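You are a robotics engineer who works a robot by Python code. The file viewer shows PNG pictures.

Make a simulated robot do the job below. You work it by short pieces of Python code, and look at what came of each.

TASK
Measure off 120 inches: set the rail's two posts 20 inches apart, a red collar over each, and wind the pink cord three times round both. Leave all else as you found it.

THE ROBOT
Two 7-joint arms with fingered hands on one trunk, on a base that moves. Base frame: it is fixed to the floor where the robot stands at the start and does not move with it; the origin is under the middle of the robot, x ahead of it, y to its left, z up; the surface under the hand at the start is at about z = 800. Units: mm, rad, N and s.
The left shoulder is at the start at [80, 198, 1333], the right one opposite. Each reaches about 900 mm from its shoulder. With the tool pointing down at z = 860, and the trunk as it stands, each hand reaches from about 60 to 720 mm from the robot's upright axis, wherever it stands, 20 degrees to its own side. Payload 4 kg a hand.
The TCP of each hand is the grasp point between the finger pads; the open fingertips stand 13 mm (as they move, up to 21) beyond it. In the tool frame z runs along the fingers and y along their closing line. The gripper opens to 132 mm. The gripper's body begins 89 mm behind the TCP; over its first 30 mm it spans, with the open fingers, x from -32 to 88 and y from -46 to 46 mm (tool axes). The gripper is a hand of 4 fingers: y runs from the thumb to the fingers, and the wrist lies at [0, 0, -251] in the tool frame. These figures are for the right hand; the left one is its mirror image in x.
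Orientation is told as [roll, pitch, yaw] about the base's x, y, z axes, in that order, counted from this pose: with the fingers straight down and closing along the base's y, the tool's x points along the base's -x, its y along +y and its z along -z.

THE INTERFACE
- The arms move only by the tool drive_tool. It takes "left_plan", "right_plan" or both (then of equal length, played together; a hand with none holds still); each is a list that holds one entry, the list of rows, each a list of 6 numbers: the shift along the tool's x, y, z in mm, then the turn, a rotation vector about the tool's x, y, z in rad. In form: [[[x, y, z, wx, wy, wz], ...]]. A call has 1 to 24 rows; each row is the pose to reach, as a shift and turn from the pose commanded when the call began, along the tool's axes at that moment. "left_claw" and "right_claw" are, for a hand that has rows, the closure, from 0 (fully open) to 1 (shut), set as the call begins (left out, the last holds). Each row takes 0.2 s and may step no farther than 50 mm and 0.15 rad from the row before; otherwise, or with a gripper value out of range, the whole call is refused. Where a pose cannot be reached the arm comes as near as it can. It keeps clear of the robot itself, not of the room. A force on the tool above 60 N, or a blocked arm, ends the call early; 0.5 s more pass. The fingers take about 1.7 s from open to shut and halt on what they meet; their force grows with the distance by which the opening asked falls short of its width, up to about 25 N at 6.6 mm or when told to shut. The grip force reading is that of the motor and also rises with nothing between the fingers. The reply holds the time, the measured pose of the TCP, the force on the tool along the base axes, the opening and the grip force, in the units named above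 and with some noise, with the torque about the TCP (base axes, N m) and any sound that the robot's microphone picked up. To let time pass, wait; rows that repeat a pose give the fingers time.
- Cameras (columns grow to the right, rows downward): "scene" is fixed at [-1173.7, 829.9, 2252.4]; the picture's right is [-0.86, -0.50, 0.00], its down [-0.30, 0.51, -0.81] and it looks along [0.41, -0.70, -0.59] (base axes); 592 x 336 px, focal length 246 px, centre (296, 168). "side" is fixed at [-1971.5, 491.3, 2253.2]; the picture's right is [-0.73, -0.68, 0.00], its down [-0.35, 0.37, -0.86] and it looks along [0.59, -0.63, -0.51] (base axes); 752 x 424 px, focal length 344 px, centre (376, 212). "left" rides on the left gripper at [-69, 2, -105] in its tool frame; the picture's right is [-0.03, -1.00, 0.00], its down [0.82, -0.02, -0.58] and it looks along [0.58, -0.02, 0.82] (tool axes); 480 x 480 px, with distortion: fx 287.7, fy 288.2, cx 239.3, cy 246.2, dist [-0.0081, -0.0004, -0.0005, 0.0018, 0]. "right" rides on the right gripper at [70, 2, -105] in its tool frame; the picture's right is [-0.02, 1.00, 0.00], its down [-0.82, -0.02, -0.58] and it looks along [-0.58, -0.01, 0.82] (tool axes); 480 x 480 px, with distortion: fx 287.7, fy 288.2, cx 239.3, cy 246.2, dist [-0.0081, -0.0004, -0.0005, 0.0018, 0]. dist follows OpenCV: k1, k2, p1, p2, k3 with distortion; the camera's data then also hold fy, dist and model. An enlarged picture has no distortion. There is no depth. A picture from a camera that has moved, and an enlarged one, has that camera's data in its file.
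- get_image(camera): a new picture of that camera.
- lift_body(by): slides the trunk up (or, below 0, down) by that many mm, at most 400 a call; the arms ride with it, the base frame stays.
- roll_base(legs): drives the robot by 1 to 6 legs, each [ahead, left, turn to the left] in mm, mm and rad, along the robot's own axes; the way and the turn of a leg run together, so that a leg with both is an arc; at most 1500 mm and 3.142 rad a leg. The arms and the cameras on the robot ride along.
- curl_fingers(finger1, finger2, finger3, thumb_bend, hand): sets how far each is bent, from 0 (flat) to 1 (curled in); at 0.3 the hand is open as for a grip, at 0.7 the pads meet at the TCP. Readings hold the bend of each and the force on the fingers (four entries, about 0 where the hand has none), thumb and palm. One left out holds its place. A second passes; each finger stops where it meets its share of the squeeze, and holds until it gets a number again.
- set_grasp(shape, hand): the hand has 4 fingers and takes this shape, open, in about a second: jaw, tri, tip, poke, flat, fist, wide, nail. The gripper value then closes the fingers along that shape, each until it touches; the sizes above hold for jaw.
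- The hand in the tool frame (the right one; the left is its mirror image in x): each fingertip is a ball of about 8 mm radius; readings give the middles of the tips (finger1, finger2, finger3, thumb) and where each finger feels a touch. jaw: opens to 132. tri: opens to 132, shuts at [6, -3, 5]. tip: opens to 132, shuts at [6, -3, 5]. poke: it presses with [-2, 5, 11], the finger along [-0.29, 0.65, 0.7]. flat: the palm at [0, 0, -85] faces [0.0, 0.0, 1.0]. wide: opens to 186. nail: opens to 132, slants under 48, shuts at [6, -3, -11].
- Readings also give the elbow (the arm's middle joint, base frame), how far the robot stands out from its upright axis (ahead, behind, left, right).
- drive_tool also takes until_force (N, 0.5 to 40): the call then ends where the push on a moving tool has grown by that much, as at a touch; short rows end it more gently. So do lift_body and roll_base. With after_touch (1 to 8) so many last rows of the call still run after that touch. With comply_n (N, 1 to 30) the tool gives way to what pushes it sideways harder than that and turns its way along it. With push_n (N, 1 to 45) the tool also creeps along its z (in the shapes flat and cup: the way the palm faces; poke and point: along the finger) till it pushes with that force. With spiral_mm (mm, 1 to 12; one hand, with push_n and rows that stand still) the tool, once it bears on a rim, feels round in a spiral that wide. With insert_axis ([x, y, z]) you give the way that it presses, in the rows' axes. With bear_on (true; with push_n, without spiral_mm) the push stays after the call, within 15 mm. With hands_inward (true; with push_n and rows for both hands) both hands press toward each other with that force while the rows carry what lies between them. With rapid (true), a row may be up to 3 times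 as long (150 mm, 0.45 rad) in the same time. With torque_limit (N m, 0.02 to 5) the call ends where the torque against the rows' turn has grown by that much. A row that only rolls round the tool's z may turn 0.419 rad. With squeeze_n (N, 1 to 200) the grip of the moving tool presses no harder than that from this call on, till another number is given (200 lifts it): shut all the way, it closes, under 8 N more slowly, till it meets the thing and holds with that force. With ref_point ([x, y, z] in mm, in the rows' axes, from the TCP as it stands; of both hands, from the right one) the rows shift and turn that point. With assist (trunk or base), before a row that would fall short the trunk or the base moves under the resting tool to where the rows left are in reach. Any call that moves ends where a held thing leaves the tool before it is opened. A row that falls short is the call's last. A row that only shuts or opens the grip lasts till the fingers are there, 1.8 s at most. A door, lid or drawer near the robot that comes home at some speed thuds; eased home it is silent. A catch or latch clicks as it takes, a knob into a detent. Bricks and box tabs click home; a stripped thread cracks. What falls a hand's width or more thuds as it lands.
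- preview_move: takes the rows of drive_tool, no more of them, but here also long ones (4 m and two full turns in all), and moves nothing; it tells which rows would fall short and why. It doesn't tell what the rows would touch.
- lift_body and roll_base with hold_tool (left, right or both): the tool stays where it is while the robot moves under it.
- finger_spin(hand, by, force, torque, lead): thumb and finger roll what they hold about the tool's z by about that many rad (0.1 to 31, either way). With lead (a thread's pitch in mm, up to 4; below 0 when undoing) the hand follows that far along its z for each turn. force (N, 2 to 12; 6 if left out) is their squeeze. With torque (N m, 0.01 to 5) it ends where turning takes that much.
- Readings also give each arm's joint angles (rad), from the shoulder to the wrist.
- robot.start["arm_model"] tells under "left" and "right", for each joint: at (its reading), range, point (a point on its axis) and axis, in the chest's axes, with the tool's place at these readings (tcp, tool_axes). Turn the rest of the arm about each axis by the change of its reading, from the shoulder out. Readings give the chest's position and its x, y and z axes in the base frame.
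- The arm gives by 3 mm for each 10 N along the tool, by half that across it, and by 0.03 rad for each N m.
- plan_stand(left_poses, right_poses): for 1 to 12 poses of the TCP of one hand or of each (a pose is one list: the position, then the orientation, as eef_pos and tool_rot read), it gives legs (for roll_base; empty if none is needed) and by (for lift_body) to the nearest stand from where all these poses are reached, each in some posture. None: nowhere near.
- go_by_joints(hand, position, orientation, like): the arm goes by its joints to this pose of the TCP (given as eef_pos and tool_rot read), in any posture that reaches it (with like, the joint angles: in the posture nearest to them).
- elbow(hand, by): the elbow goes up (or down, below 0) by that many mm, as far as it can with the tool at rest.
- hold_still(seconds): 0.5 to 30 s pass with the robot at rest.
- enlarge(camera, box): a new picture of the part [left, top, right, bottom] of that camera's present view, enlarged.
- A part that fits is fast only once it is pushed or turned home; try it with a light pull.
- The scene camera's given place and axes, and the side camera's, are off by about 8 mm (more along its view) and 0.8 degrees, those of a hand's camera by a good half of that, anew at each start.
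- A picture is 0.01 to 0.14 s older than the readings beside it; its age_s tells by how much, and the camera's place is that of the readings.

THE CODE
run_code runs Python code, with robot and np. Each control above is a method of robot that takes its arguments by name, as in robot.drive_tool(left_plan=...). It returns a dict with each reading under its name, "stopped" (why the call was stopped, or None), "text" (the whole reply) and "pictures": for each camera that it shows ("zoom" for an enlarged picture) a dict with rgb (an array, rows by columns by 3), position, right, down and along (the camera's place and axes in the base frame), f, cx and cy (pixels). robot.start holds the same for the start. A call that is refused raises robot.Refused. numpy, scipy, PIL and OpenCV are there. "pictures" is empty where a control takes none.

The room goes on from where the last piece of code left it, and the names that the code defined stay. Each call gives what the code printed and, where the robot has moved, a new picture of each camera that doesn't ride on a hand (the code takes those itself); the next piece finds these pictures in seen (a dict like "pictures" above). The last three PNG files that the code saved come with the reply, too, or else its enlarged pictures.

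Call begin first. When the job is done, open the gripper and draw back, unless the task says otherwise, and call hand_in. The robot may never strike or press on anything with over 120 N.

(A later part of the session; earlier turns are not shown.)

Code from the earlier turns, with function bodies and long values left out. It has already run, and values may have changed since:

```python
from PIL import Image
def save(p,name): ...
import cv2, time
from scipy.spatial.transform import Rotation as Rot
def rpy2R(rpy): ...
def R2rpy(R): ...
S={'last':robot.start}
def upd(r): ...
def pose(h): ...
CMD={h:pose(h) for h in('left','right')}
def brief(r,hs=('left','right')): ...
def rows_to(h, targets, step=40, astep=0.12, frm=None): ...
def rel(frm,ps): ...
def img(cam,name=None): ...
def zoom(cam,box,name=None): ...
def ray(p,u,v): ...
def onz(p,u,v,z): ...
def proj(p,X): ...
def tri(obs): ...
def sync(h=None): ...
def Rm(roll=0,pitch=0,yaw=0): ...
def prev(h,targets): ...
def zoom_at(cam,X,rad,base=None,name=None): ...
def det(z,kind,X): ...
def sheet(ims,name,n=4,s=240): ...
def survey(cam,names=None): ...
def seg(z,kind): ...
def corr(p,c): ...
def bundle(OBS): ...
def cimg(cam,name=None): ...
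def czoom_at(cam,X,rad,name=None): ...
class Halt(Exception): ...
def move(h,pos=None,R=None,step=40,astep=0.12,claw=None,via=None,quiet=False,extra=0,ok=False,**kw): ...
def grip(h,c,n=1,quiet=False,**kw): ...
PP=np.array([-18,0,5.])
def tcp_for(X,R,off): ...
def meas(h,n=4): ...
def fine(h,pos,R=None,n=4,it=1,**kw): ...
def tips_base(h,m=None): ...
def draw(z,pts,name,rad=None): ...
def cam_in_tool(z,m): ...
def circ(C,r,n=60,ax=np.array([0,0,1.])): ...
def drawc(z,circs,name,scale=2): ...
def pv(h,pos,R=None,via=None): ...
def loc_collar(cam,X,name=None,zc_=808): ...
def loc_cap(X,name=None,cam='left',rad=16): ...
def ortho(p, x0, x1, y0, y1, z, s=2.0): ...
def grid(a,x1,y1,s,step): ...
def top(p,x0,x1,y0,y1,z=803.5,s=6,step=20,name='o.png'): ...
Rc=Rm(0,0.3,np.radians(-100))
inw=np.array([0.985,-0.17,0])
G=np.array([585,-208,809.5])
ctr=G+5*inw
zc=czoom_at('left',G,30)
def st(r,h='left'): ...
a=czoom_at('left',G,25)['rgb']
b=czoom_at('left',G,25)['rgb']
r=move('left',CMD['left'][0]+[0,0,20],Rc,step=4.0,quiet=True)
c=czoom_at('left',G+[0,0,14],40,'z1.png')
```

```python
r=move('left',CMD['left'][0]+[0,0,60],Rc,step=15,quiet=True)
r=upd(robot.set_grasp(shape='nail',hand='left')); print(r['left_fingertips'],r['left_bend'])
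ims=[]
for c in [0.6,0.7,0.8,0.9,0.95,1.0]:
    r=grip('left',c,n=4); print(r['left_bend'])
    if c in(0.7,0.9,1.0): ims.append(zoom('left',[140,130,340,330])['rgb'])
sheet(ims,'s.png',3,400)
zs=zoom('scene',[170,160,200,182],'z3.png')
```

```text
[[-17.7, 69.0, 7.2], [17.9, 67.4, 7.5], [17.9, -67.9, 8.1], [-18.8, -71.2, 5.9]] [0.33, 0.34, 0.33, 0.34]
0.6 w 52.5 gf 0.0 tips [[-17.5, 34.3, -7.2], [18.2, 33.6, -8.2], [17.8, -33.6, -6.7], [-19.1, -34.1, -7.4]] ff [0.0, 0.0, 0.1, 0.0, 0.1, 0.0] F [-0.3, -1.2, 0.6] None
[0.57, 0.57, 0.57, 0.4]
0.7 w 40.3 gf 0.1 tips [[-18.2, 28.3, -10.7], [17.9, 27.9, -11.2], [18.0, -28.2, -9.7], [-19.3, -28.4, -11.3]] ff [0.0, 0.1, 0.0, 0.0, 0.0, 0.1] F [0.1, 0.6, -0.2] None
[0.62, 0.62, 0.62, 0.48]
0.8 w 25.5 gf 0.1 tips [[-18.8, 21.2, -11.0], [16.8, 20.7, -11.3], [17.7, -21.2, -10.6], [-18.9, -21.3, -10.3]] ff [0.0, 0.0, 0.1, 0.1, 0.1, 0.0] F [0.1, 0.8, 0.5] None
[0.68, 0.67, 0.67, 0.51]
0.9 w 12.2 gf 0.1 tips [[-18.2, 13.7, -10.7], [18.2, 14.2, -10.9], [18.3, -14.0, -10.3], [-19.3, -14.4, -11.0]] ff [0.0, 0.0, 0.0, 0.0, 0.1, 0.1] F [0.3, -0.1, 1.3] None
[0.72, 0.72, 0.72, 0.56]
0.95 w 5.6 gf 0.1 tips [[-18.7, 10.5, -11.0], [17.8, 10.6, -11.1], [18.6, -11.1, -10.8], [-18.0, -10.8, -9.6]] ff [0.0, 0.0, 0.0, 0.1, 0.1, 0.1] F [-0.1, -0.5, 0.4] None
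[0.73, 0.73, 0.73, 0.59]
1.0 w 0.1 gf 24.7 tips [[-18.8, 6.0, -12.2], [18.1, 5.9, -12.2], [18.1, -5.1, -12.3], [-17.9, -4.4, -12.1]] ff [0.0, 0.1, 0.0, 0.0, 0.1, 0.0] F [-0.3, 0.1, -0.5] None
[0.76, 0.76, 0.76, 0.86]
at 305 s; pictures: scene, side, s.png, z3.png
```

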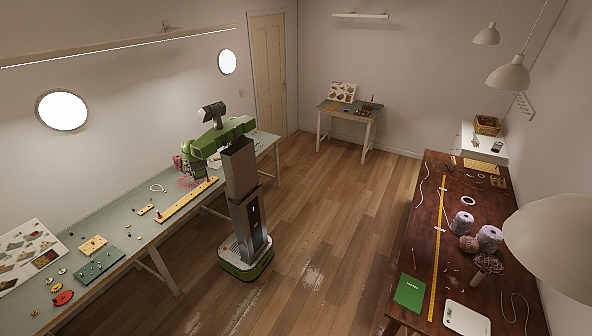

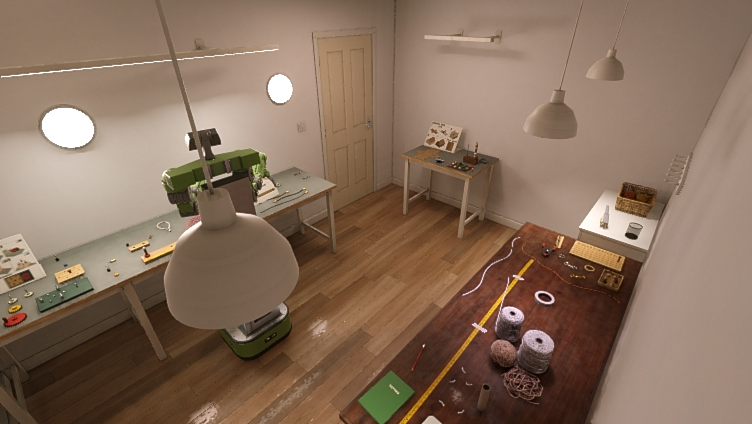

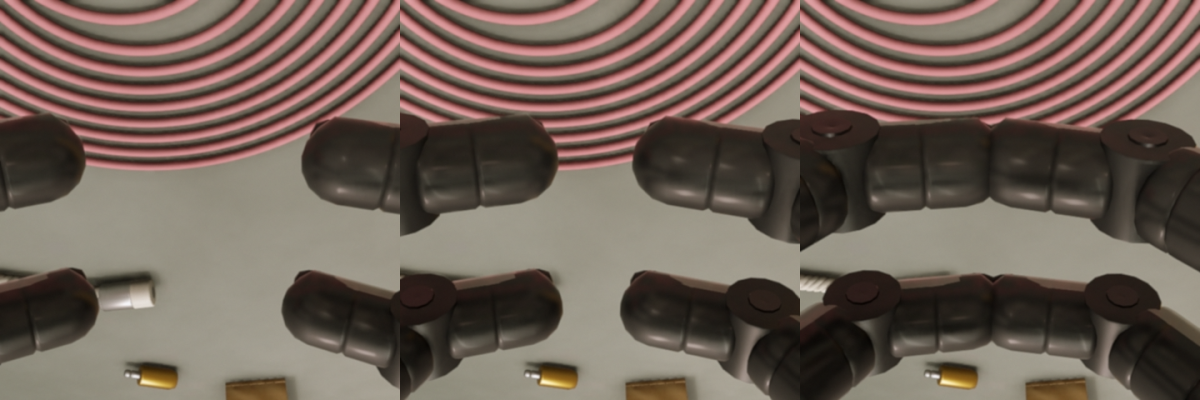

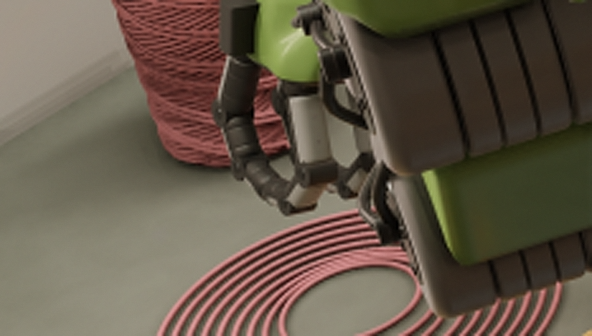

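```python
r=grip('left',0.7,n=3,quiet=True)
Rc=Rm(0,0.16,np.radians(-100))
r=move('left',[600,-175,880],Rc,extra=2)
zk=czoom_at('left',[608,-208,803],60,'z1.png')
a=top(zk,550,680,-270,-140,s=5)
```

```text
t 308.3 stopped None
  left pos [597.0, -174.4, 875.7] rot [-0.012, 0.16, -1.747] F [-0.4, 0.0, 0.3] T [0.0, 0.02, -0.03] w 38.1 gf 0.0
at 308 s; pictures: scene, side, z1.png, o.png
```

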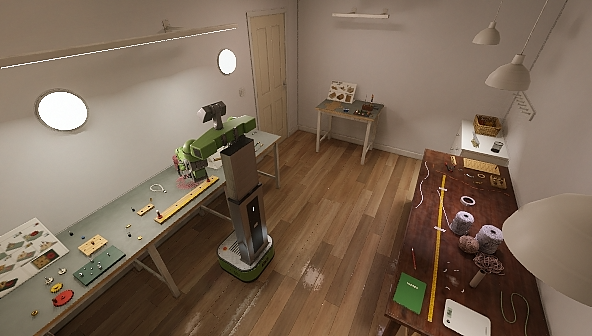

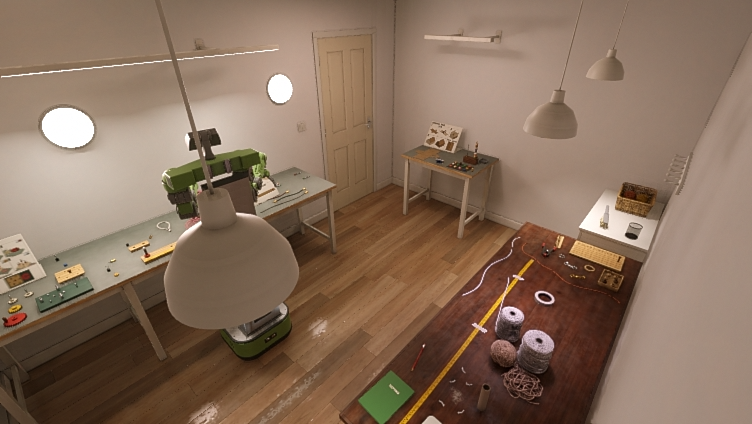

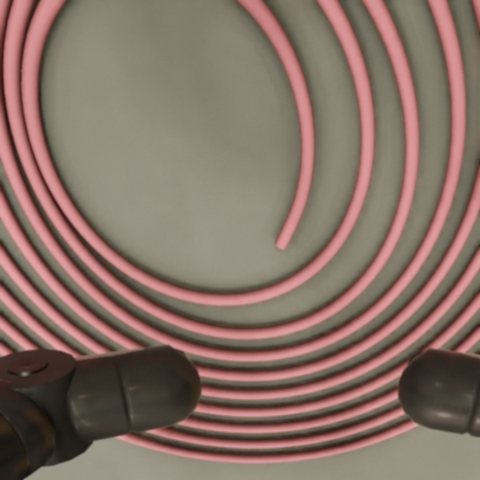

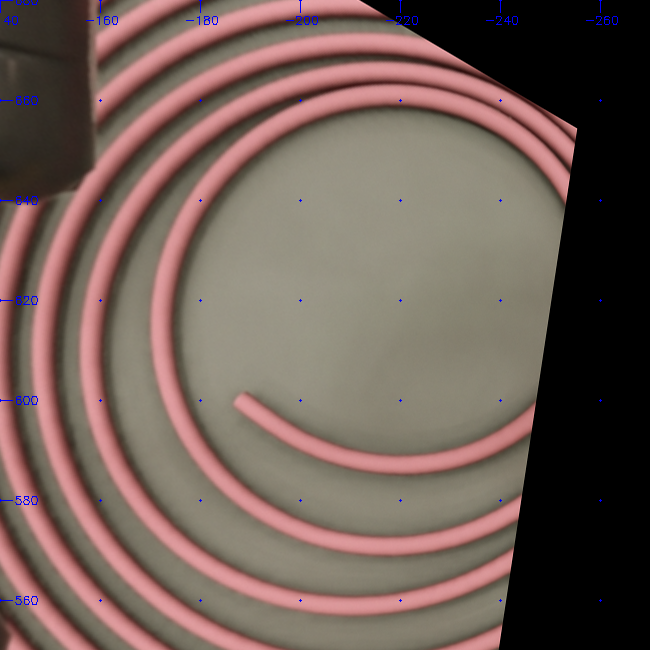

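```python
sync('left')
PN=np.array([-18.4,0,-11.]); Rc=Rm(0,0.16,np.radians(-97)); inw=np.array([0.993,-0.12,0])
G=np.array([588,-212,810.])
ctr=G+1.5*inw
assert pv('left',tcp_for(ctr-[0,0,3],Rc,PN),Rc)
r=move('left',tcp_for(ctr+[0,0,25],Rc,PN),Rc,claw=0.91,step=12,extra=2)
r=move('left',tcp_for(ctr+[0,0,7],Rc,PN),Rc,step=6,extra=2)
zc=czoom_at('left',G,30); draw(zc,list(tips_base('left'))+[G-[0,0,6]],'z1.png',8); print(tips_base('left'))
r=upd(robot.drive_tool(left_plan=[[[0]*6]*14],push_n=4)); st(r); print(tips_base('left'),r.get('left_touch'))
a=czoom_at('left',G,25,'z2.png')['rgb']
zs=zoom('scene',[176,172,200,190],'z3.png')
```

```text
preview: every row is in reach
t 310.0 stopped None
  left pos [592.6, -191.4, 826.8] rot [0.004, 0.163, -1.699] F [0.1, -0.5, 0.9] T [0.0, 0.0, 0.02] w 9.8 gf 0.0
t 311.2 stopped None
  left pos [593.0, -191.6, 809.1] rot [0.002, 0.165, -1.699] F [-0.2, 0.5, 0.8] T [0.03, -0.01, -0.02] w 10.9 gf 0.0
[[ 603.609 -212.381  816.362]
 [ 609.393 -177.687  822.015]
 [ 580.909 -174.155  822.846]
 [ 576.97  -209.402  817.247]]
t 314.4 None pos [594.5, -190.5, 802.6] F [-1.2, 0.6, 2.9] [-1.12, -0.09, 3.07] w 12.3 gf 0.0 ff [0.1, 0.0, 0.0, 0.0, 0.1, 0.1] tips [-17.8, 13.2, -10.3] [-18.1, -13.6, -11.3]
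[[ 605.278 -211.183  809.894]
 [ 610.821 -176.432  815.439]
 [ 582.314 -173.106  816.327]
 [ 578.62  -208.397  810.833]] None
at 314 s; pictures: scene, side, z1.png, z2.png, z3.png
```

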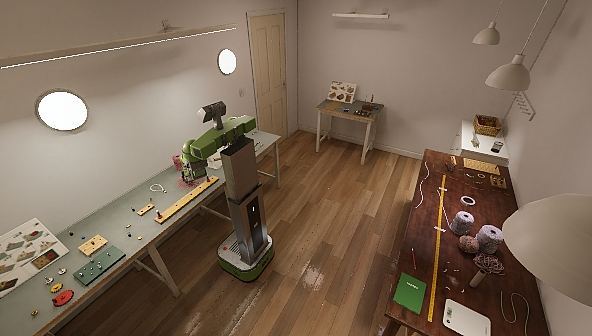

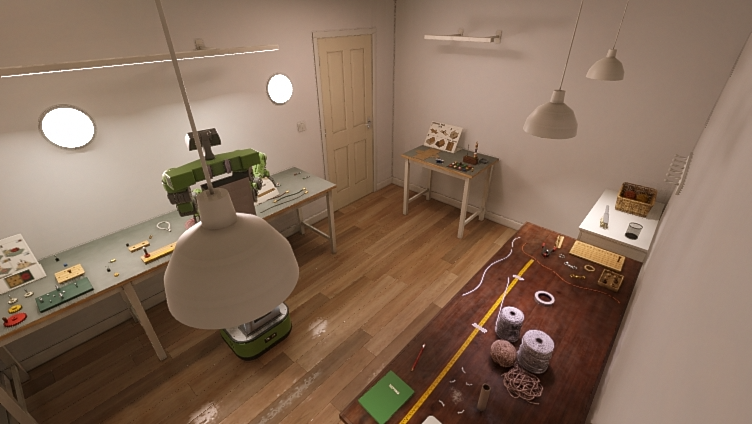

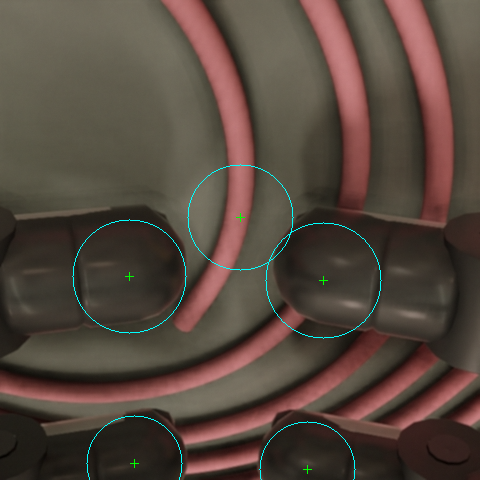

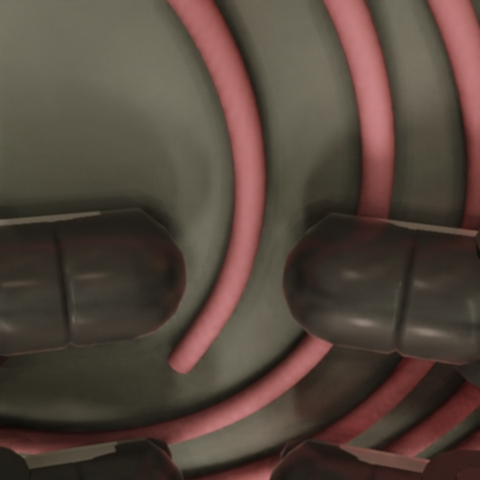

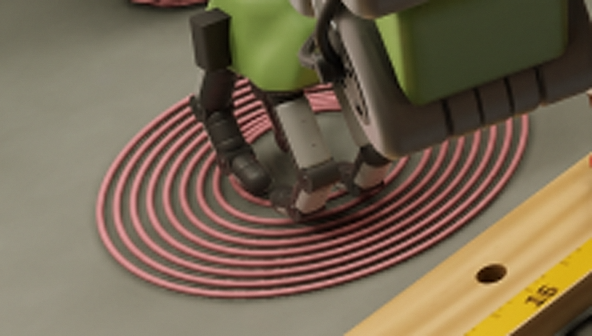

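```python
r=upd(robot.drive_tool(left_plan=[[[0]*6]*10],push_n=9)); st(r); print(tips_base('left'),r.get('left_touch'))
r=upd(robot.drive_tool(left_plan=[[[0]*6]*12],push_n=9,left_claw=1.0,squeeze_n=5)); st(r); print(tips_base('left'),r.get('left_touch'))
a=czoom_at('left',G,25)['rgb']
r=upd(robot.drive_tool(left_plan=[[[0,0,-3*i,0,0,0] for i in range(1,7)]])); st(r); sync('left')
b=czoom_at('left',G+[0,0,8],25)['rgb']
r=move('left',CMD['left'][0]+[0,0,20],step=5,quiet=True); st(r)
c=czoom_at('left',G+[0,0,20],35)['rgb']
sheet([a,b,c],'s.png',3,400)
zs=zoom('scene',[176,170,200,188],'z3.png')
```

```text
t 316.6 None pos [595.0, -191.0, 803.1] F [-2.7, 1.8, 8.8] [-2.35, 1.07, 8.81] w 11.4 gf 0.0 ff [0.1, 0.0, 0.0, 0.0, 0.0, 0.0] tips [-17.8, 13.2, -10.3] [-18.4, -13.8, -10.3]
[[ 605.739 -211.69   810.433]
 [ 611.352 -176.939  815.907]
 [ 582.852 -173.555  816.795]
 [ 578.871 -208.96   810.337]] None
t 319.8 None pos [595.8, -190.6, 799.0] F [-1.8, 0.7, 9.1] [-1.12, 0.15, 8.8] w 0.0 gf 5.4 ff [3.9, 0.0, 0.0, 0.1, 0.5, 0.1] tips [-18.7, 2.5, -11.6] [-18.2, -10.9, -12.3]
[[ 595.772 -211.051  807.5  ]
 [ 604.151 -174.852  812.019]
 [ 592.375 -173.949  811.593]
 [ 582.517 -209.031  808.231]] [[-22.6, 5.1, -4.9], None, None, [-22.7, -6.3, -5.8]]
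t 321.4 None pos [592.9, -192.2, 812.5] F [-0.7, -0.5, 0.5] None w 0.0 gf 3.2 ff [0.0, 0.1, 0.0, 0.1, 0.1, 0.0] tips [-17.7, 2.5, -11.8] [-18.2, -11.2, -11.1]
t 322.6 None pos [591.3, -193.3, 833.1] F [0.1, -0.7, -0.5] None w 0.0 gf 3.0 ff [0.0, 0.0, 0.0, 0.0, 0.1, 0.0] tips [-17.7, 2.5, -11.8] [-18.2, -11.2, -11.1]
at 323 s; pictures: scene, side, s.png, z3.png
```

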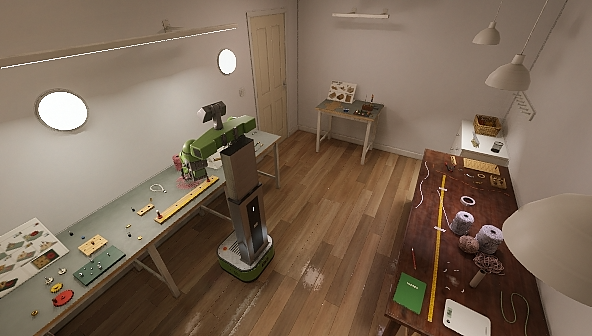

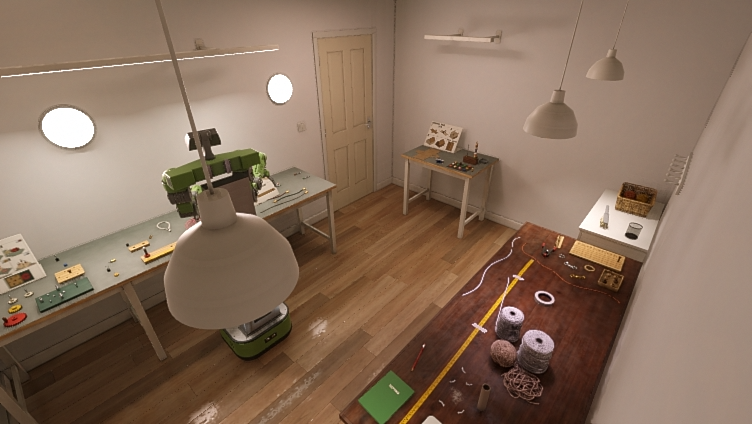

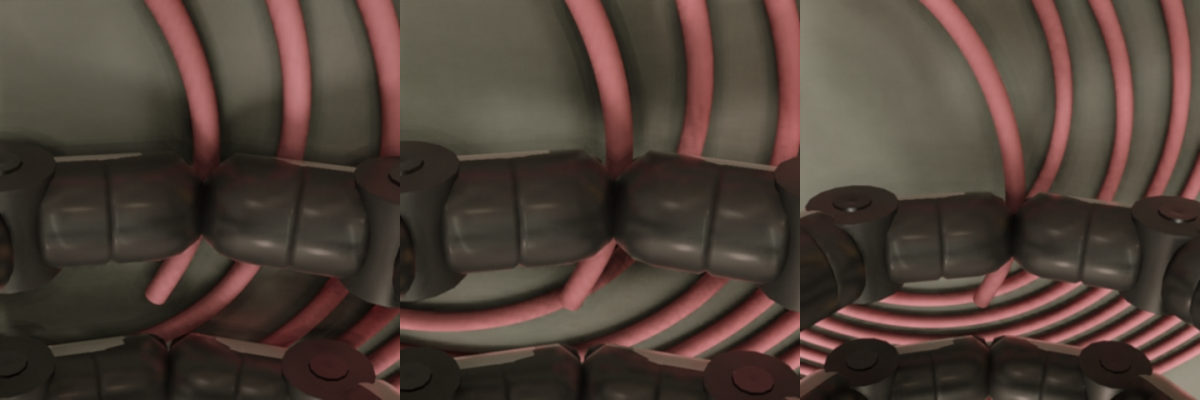

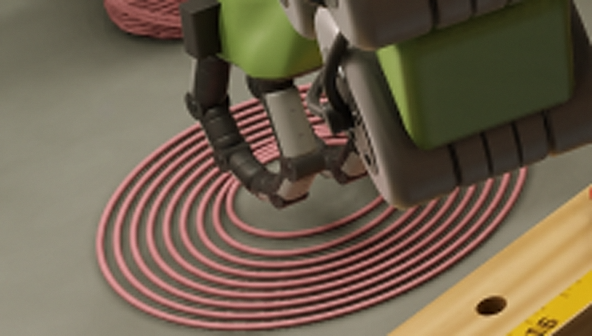

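```python
def handzoom(h='left',off=(-18,0,-6),rad=22):
    m=pose(h); return czoom_at(h,m[0]+m[1]@np.array(off,float),rad)['rgb']
ims=[handzoom()]
for sq in (8,14):
    r=grip('left',1.0,n=5,squeeze_n=sq); ims.append(handzoom())
sheet(ims,'s.png',3,400)
```

```text
1.0 w 0.0 gf 3.7 tips [[-17.7, 2.5, -11.8], [18.5, 6.4, -10.2], [18.6, -6.9, -9.0], [-18.2, -11.2, -11.1]] ff [0.0, 0.0, 0.1, 0.0, 0.1, 0.1] F [-0.3, 0.2, 0.2] None
1.0 w 0.0 gf 6.4 tips [[-17.7, 2.5, -11.8], [18.5, 6.4, -10.2], [17.5, -5.2, -10.3], [-18.2, -11.2, -11.1]] ff [0.0, 0.0, 0.1, 0.0, 0.0, 0.0] F [-0.1, 0.9, 0.4] None
at 325 s; pictures: scene, side, s.png
```

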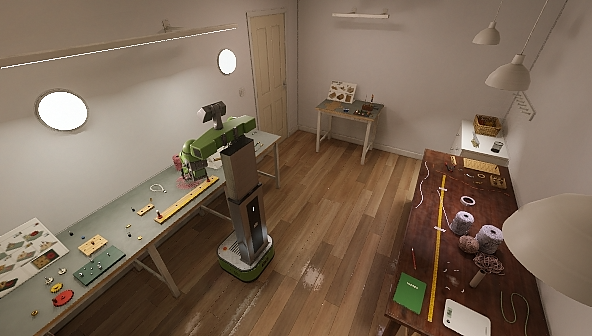

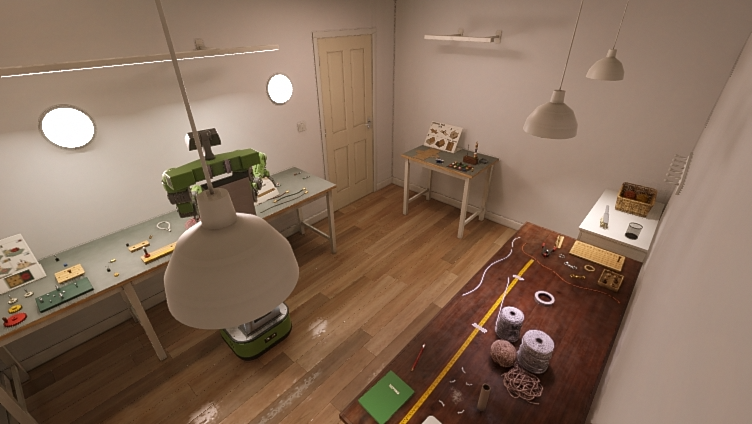

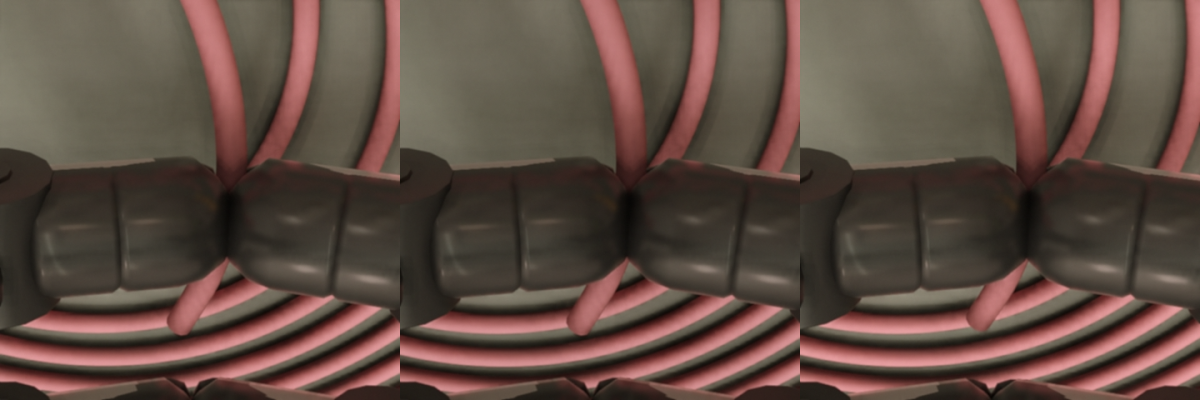

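```python
ims=[]
for sq in (22,200):
    r=grip('left',1.0,n=6,squeeze_n=sq); ims.append(handzoom())
r=move('left',CMD['left'][0]+[0,0,110],step=12,extra=2); st(r)
ims.append(handzoom())
sheet(ims,'s.png',3,400)
zs=zoom('scene',[160,150,220,200],'z3.png')
pc=cimg('left','l.png')
```

```text
1.0 w 0.0 gf 10.1 tips [[-17.7, 2.5, -11.8], [18.5, 6.4, -10.2], [17.5, -5.2, -10.3], [-18.1, -10.0, -10.8]] ff [0.1, 0.0, 0.1, 0.0, 0.0, 0.0] F [-0.5, 0.3, -0.1] None
1.0 w 0.0 gf 11.7 tips [[-17.7, 2.5, -11.8], [18.5, 6.4, -10.2], [17.5, -5.2, -10.3], [-18.1, -10.0, -10.8]] ff [0.1, 0.1, 0.1, 0.1, 0.1, 0.0] F [-0.7, 0.3, -0.1] None
t 329.8 stopped None
  left pos [593.2, -192.1, 941.9] rot [0.002, 0.164, -1.691] F [-0.1, -0.3, -0.7] T [-0.01, 0.0, -0.02] w 0.0 gf 11.5
t 329.8 None pos [593.2, -192.1, 941.9] F [-0.1, -0.3, -0.7] [-0.13, 0.23, -0.08] w 0.0 gf 11.5 ff [0.0, 0.0, 0.1, 0.0, 0.0, 0.0] tips [-17.7, 2.5, -11.8] [-18.1, -10.0, -10.8]
at 330 s; pictures: scene, side, s.png, z3.png, l.png
```

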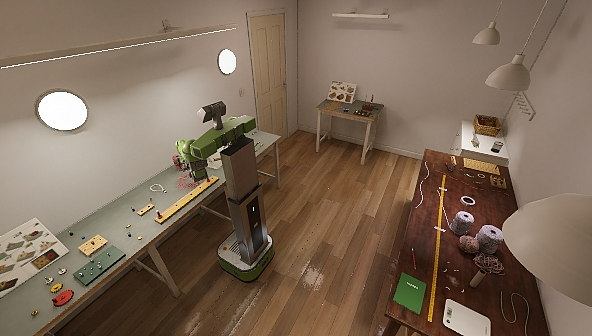

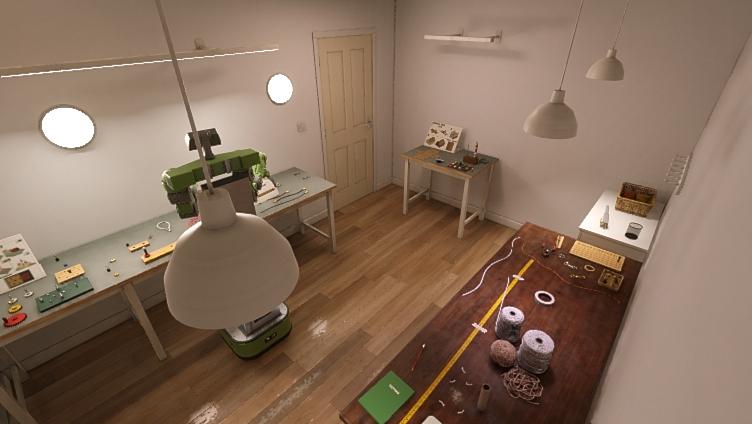

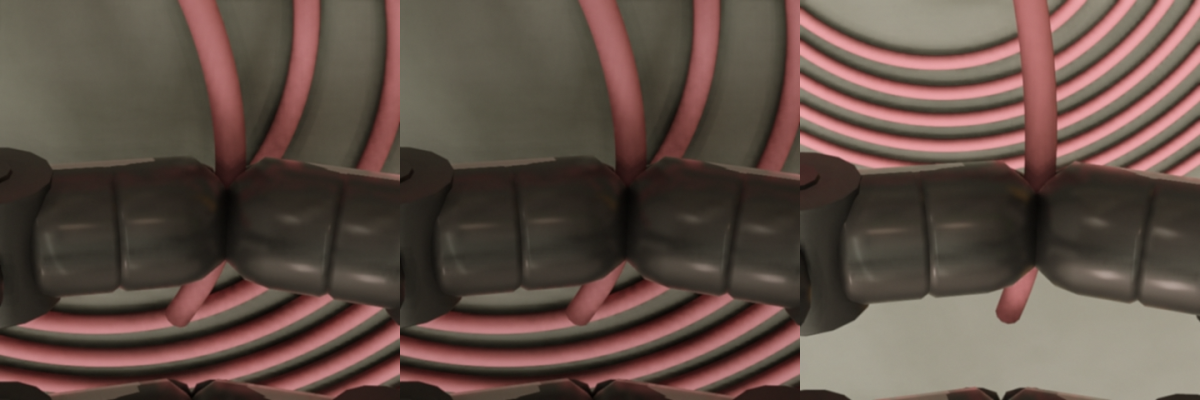

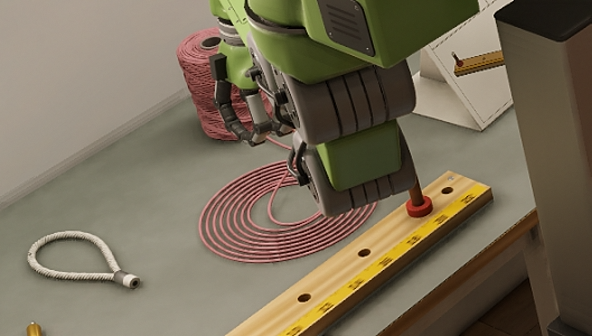

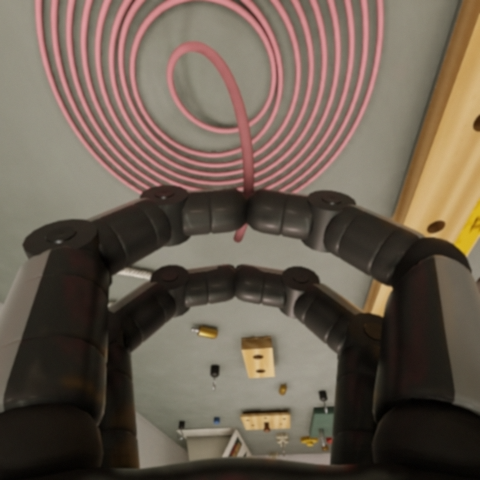

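```python
PC=np.array([-18,-4,-5.]); PIT=0.16
A_=np.array([403.9,227.9]);B_=np.array([417.7,-280.])
def wp(P,psi,pit=None):
    R=Rm(0,PIT if pit is None else pit,np.radians(psi)); return (np.array(P,float)-R@PC,R)
def pinch(h='left'):
    p,R=pose(h); return p+R@PC
def go(W,step=15,astep=0.1,check=True,**kw):
    T=[wp(*w) for w in W]
    if check:
        for i in range(0,1):
            assert pv('left',T[-1][0],T[-1][1],via=T[:-1])
    r=move('left',T[-1][0],T[-1][1],via=T[:-1],step=step,astep=astep,quiet=True,extra=2,**kw)
    print('pinch',pinch(),'F',r.get('left_mean force'),r['left_force'],'gf',r['left_grasp_force'],'j',r['left_joint angles'])
    return r
def look(box=(125,140,235,230),name='z3.png'):
    a=zoom('scene',box,name)
    p=cimg('left'); z=handzoom(); sheet([p['rgb'],z],'s.png',2,480); return p
sync('left')
t0=time.time()
r=go([([570,-240,945],-60),([535,-300,940],-20)])
print(time.time()-t0)
p=look((160,150,230,205))
```

```text
preview: every row is in reach
pinch [ 534.085 -299.762  941.542] F [0.27, -0.14, 0.05] [0.3, 0.6, 0.5] gf 11.2 j [-0.567, 0.508, 1.077, 0.019, 0.806, -2.194, 2.557]
15.418320178985596
at 333 s; pictures: scene, side, z3.png, s.png
```

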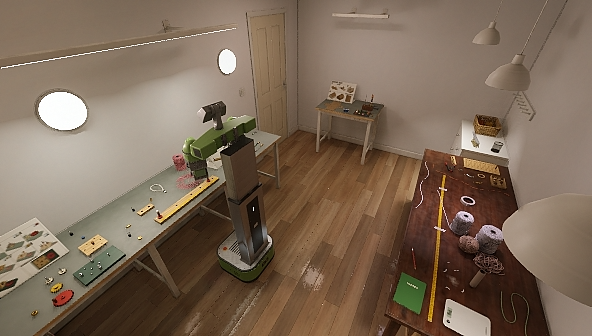

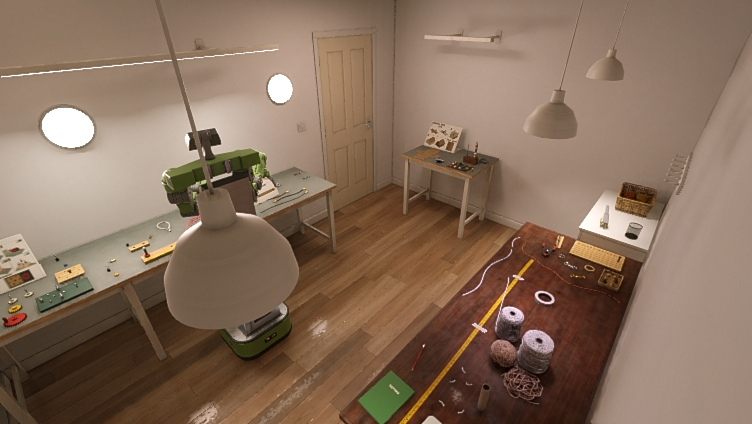

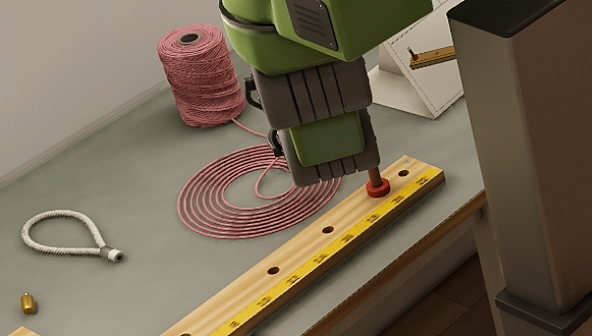

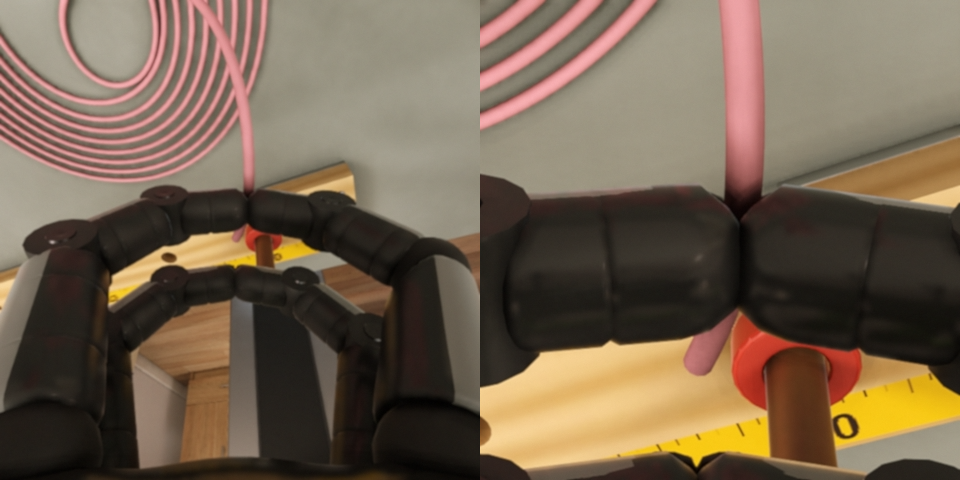

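```python
def arc(C,a,R,z): return [C[0]+R*np.cos(np.radians(a)),C[1]+R*np.sin(np.radians(a)),z]
def loopW(z=862,R=85):
    W=[(arc(B_,-45,R+10,z+10),-20),(arc(B_,-90,R,z),-20),(arc(B_,-135,R,z),-20),(arc(B_,-180,R,z),-20),
       ([352,-150,z+10],-65),([352,0,z+10],-80),([345,120,z+10],-85),(arc(A_,180,R-10,z),-85),(arc(A_,135,R,z),-90),(arc(A_,90,R,z),-100),(arc(A_,45,R,z),-140),(arc(A_,0,R,z),-180),
       ([470,100,z+15],-240),([470,-150,z+35],-260),(arc(B_,0,R,z+35),-265),(arc(B_,-45,R,z+10),-265),(arc(B_,-90,R,z),-275),(arc(B_,-135,R,z),-305),(arc(B_,-180,R,z),-325),([352,-120,z+10],-325)]
    return W
base=np.array(S['last']['robot x, y, heading'][:2])
print(base,S['last']['chest position'])
for bx,by,dz in [(-60,-200,0),(-90,-200,0),(-90,-230,-25),(-120,-230,-30),(-60,-160,-25)]:
    sh=np.array([bx-base[0],by-base[1],dz])
    T=[wp(np.array(P)-sh,psi) for P,psi in loopW()]
    r=robot.preview_move(left_plan=[rel(CMD['left'],T)]); print((bx,by,dz),r['text'].split('\n')[0][:500])
```

```text
[   8.3 -198.1] [9.7, -202.7, 1322.6]
(-60, -200, 0) left hand would fall short: row 13, 14, 15, 16, 17, 18, 19, 20 (row 13: joint 4, 7 at its end (1 is at the shoulder); short by 29.0 mm and 0.977 rad; another posture of the arm reaches the last pose; with assist the robot looks for a place from which the rows are in reach)
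(-90, -200, 0) left hand would fall short: row 1, 13, 14, 15, 16, 17, 18, 19, 20 (row 1: the arm is stretched; short by 9.0 mm and 0.0 rad; another posture of the arm reaches the last pose; with assist the robot looks for a place from which the rows are in reach)
(-90, -230, -25) left hand would fall short: row 13, 14, 15, 16, 17, 18, 19, 20 (row 13: joint 4, 7 at its end (1 is at the shoulder); short by 28.0 mm and 0.977 rad; another posture of the arm reaches the last pose; with assist the robot looks for a place from which the rows are in reach)
(-120, -230, -30) left hand would fall short: row 1, 13, 14, 15, 16, 17, 18, 19, 20 (row 1: the arm is stretched; short by 8.0 mm and 0.0 rad; another posture of the arm reaches the last pose; with assist the robot looks for a place from which the rows are in reach)
(-60, -160, -25) left hand would fall short: row 13, 14, 15, 16, 17, 18, 19, 20 (row 13: joint 4, 7 at its end (1 is at the shoulder); short by 32.0 mm and 1.117 rad; another posture of the arm reaches the last pose; with assist the robot looks for a place from which the rows are in reach)
at 333 s; pictures: scene, side
```

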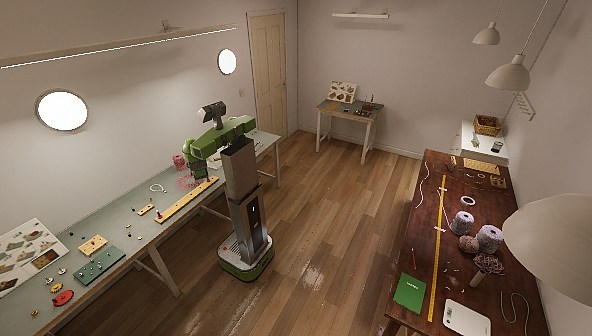

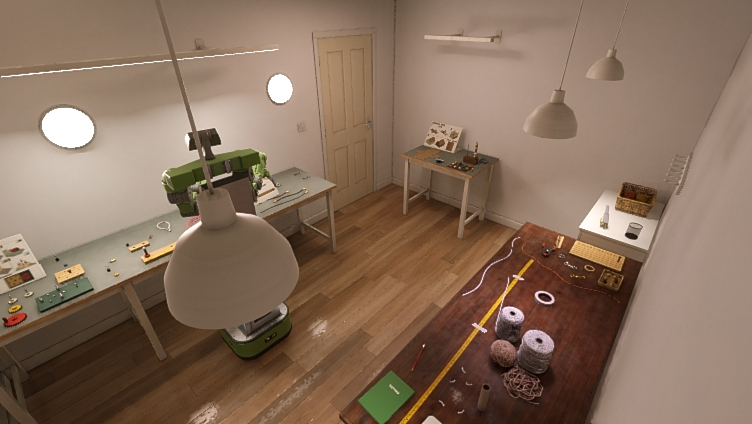

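```python
def rel(frm,ps):
    p0,Rr=frm; out=[]; prev_=np.zeros(3)
    for p,R in ps:
        rv=Rot.from_matrix(Rr.T@R).as_rotvec(); n=np.linalg.norm(rv)
        if n>1e-6:
            alt=rv*(1-2*np.pi/n)
            if np.linalg.norm(alt-prev_)<np.linalg.norm(rv-prev_): rv=alt
        prev_=rv; out.append(list(map(float,np.r_[Rr.T@(p-p0),rv])))
    return out
for bx,by,dz in [(-30,-200,0),(-60,-200,0),(-90,-230,-25),(-110,-230,-30)]:
    sh=np.array([bx-base[0],by-base[1],dz])
    T=[wp(np.array(P)-sh,psi) for P,psi in loopW()]
    r=robot.preview_move(left_plan=[rel(CMD['left'],T)]); print((bx,by,dz),r['text'].split('\n')[0][:500])
```

```text
(-30, -200, 0) every row is in reach
(-60, -200, 0) every row is in reach
(-90, -230, -25) every row is in reach
(-110, -230, -30) every row is in reach
at 333 s; pictures: scene, side
```

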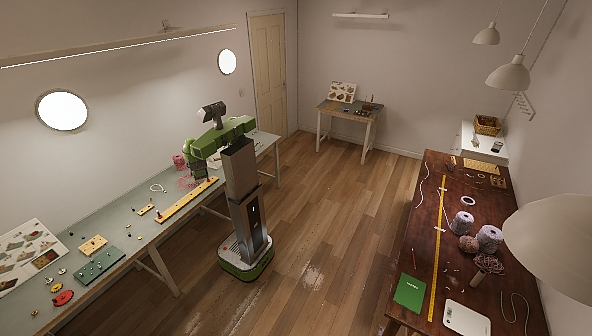

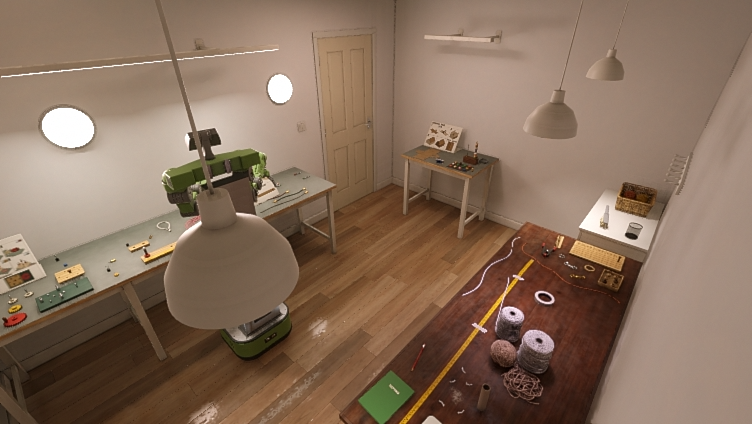

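```python
r=go([([495,-355,935],-20)])
r=upd(robot.roll_base(legs=[[-93,-20,0]])); print(r['robot x, y, heading'],r['stopped'])
r=upd(robot.lift_body(by=-20)); sync(); print(pinch(),r['chest position']); brief(r)
p=look((160,150,230,205))
```

```text
preview: every row is in reach
pinch [ 494.533 -354.884  936.454] F [-0.51, 0.31, -0.05] [0.4, -0.5, -0.2] gf 11.2 j [-0.688, 0.497, 1.079, 0.019, 0.812, -2.168, 2.669]
[-88.4, -220.5, -0.001] None
[ 400.235 -372.78   914.858] [-84.5, -222.8, 1303.3]
t 337.6 stopped None
  left pos [384.2, -362.6, 912.8] rot [-0.002, 0.161, -0.354] F [-0.4, -0.5, -0.1] T [-0.02, -0.04, 0.0] w 0.0 gf 11.7
  right pos [351.4, -740.5, 969.6] rot [0.0, -0.002, -0.508] F [-0.1, 0.0, -0.1] T [0.0, 0.02, -0.01] w 131.8 gf 0.1
at 338 s; pictures: scene, side, z3.png, s.png
```

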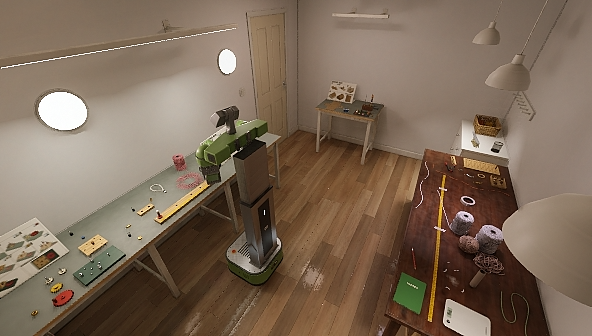

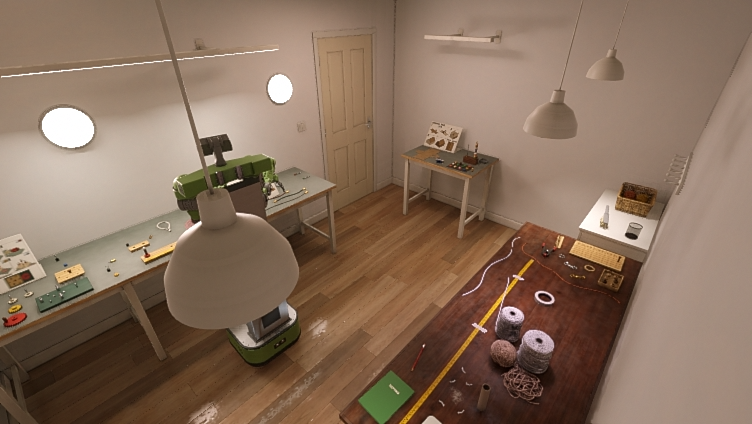

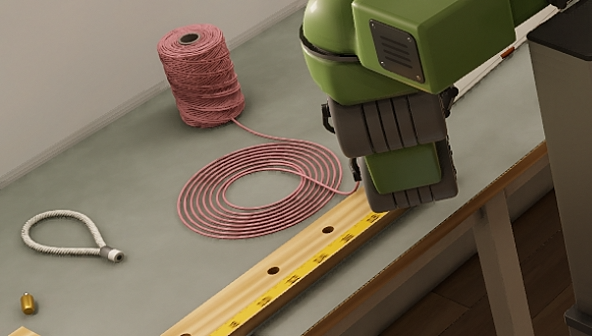

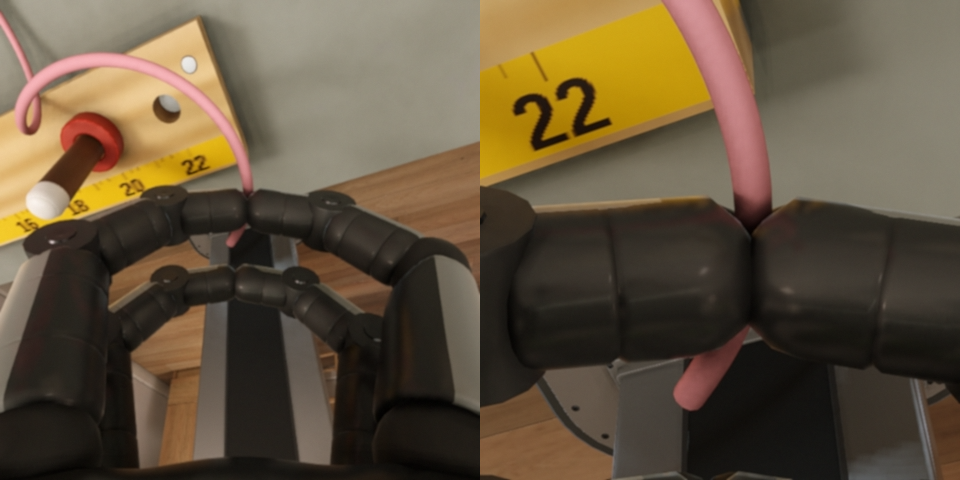

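```python
Ro=Rm(0,-0.4,np.radians(82))
assert pv('right',[390,-590,965],Ro,via=[(np.array([385,-680,965.]),Rm(0,0,0.5))])
r=move('right',[390,-590,965],Ro,via=[(np.array([385,-680,965.]),Rm(0,0,0.5))],extra=1)
def rlook(name='r.png',box=None):
    p=cimg('right'); a=p['rgb'] if box is None else zoom('right',box)['rgb']
    Image.fromarray(cv2.resize(a[::-1,::-1],None,fx=1.6,fy=1.6,interpolation=cv2.INTER_CUBIC)).save(name); return p
p=rlook()
```

```text
preview: every row is in reach
t 342.0 stopped None
  right pos [388.7, -590.6, 964.5] rot [-0.002, -0.404, 1.436] F [-0.4, 0.1, 0.6] T [0.02, 0.0, -0.01] w 131.8 gf 0.1
at 342 s; pictures: scene, side, r.png
```

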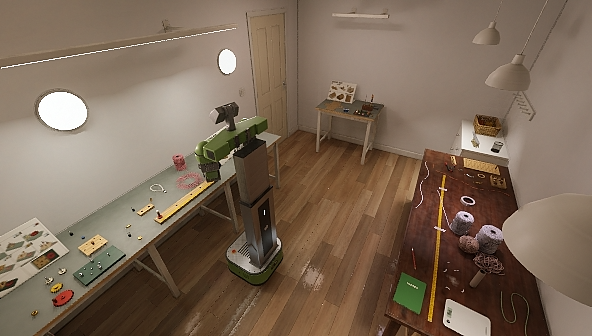

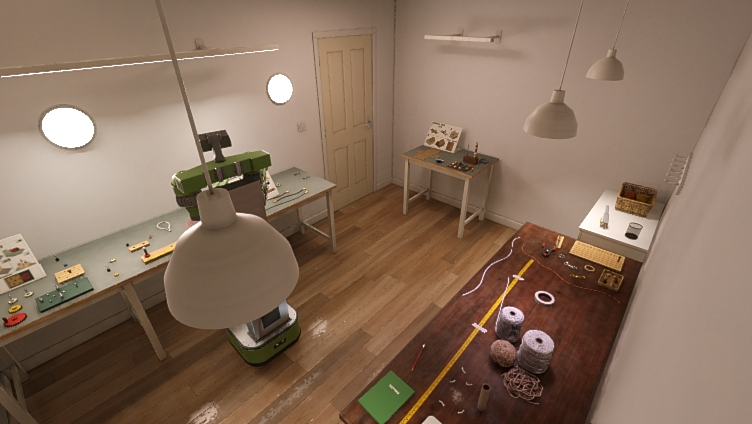

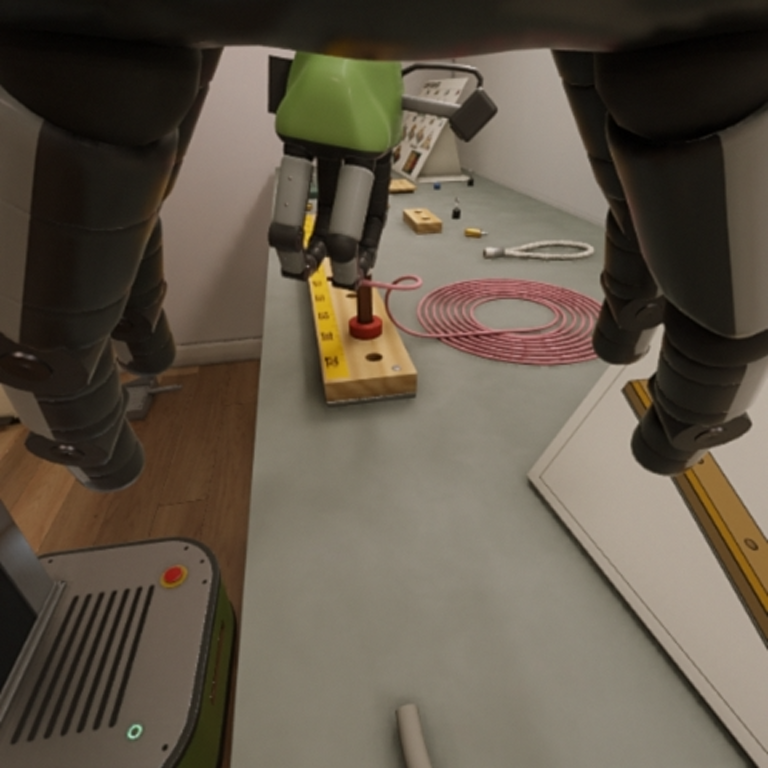

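```python
def look2(rbox=(160,220,330,390),sbox=None,name='s.png'):
    a=zoom('right',rbox)['rgb'][::-1,::-1]; p=cimg('left'); sheet([a,p['rgb']],name,2,480)
    if sbox: zoom('scene',sbox,'z3.png')
r=go([([395,-375,860],-20),(arc(B_,-135,92,858),-20)])
look2(name='s1.png')
r=go([(arc(B_,-160,90,858),-20),(arc(B_,-180,88,858),-20),([335,-225,858],-40)])
look2(name='s2.png')
```

```text
preview: every row is in reach
pinch [ 352.335 -345.78   860.158] F [-0.33, 0.21, -0.01] [0.0, 0.2, 0.1] gf 11.1 j [-0.707, 0.136, 1.147, 0.312, 0.813, -2.164, 2.686]
preview: every row is in reach
pinch [ 335.6   -225.163  860.05 ] F [-0.19, -0.03, 0.18] [-0.1, 0.1, -0.6] gf 10.9 j [-0.532, -0.335, 1.436, 0.578, 0.827, -2.32, 2.258]
at 347 s; pictures: scene, side, s1.png, s2.png
```

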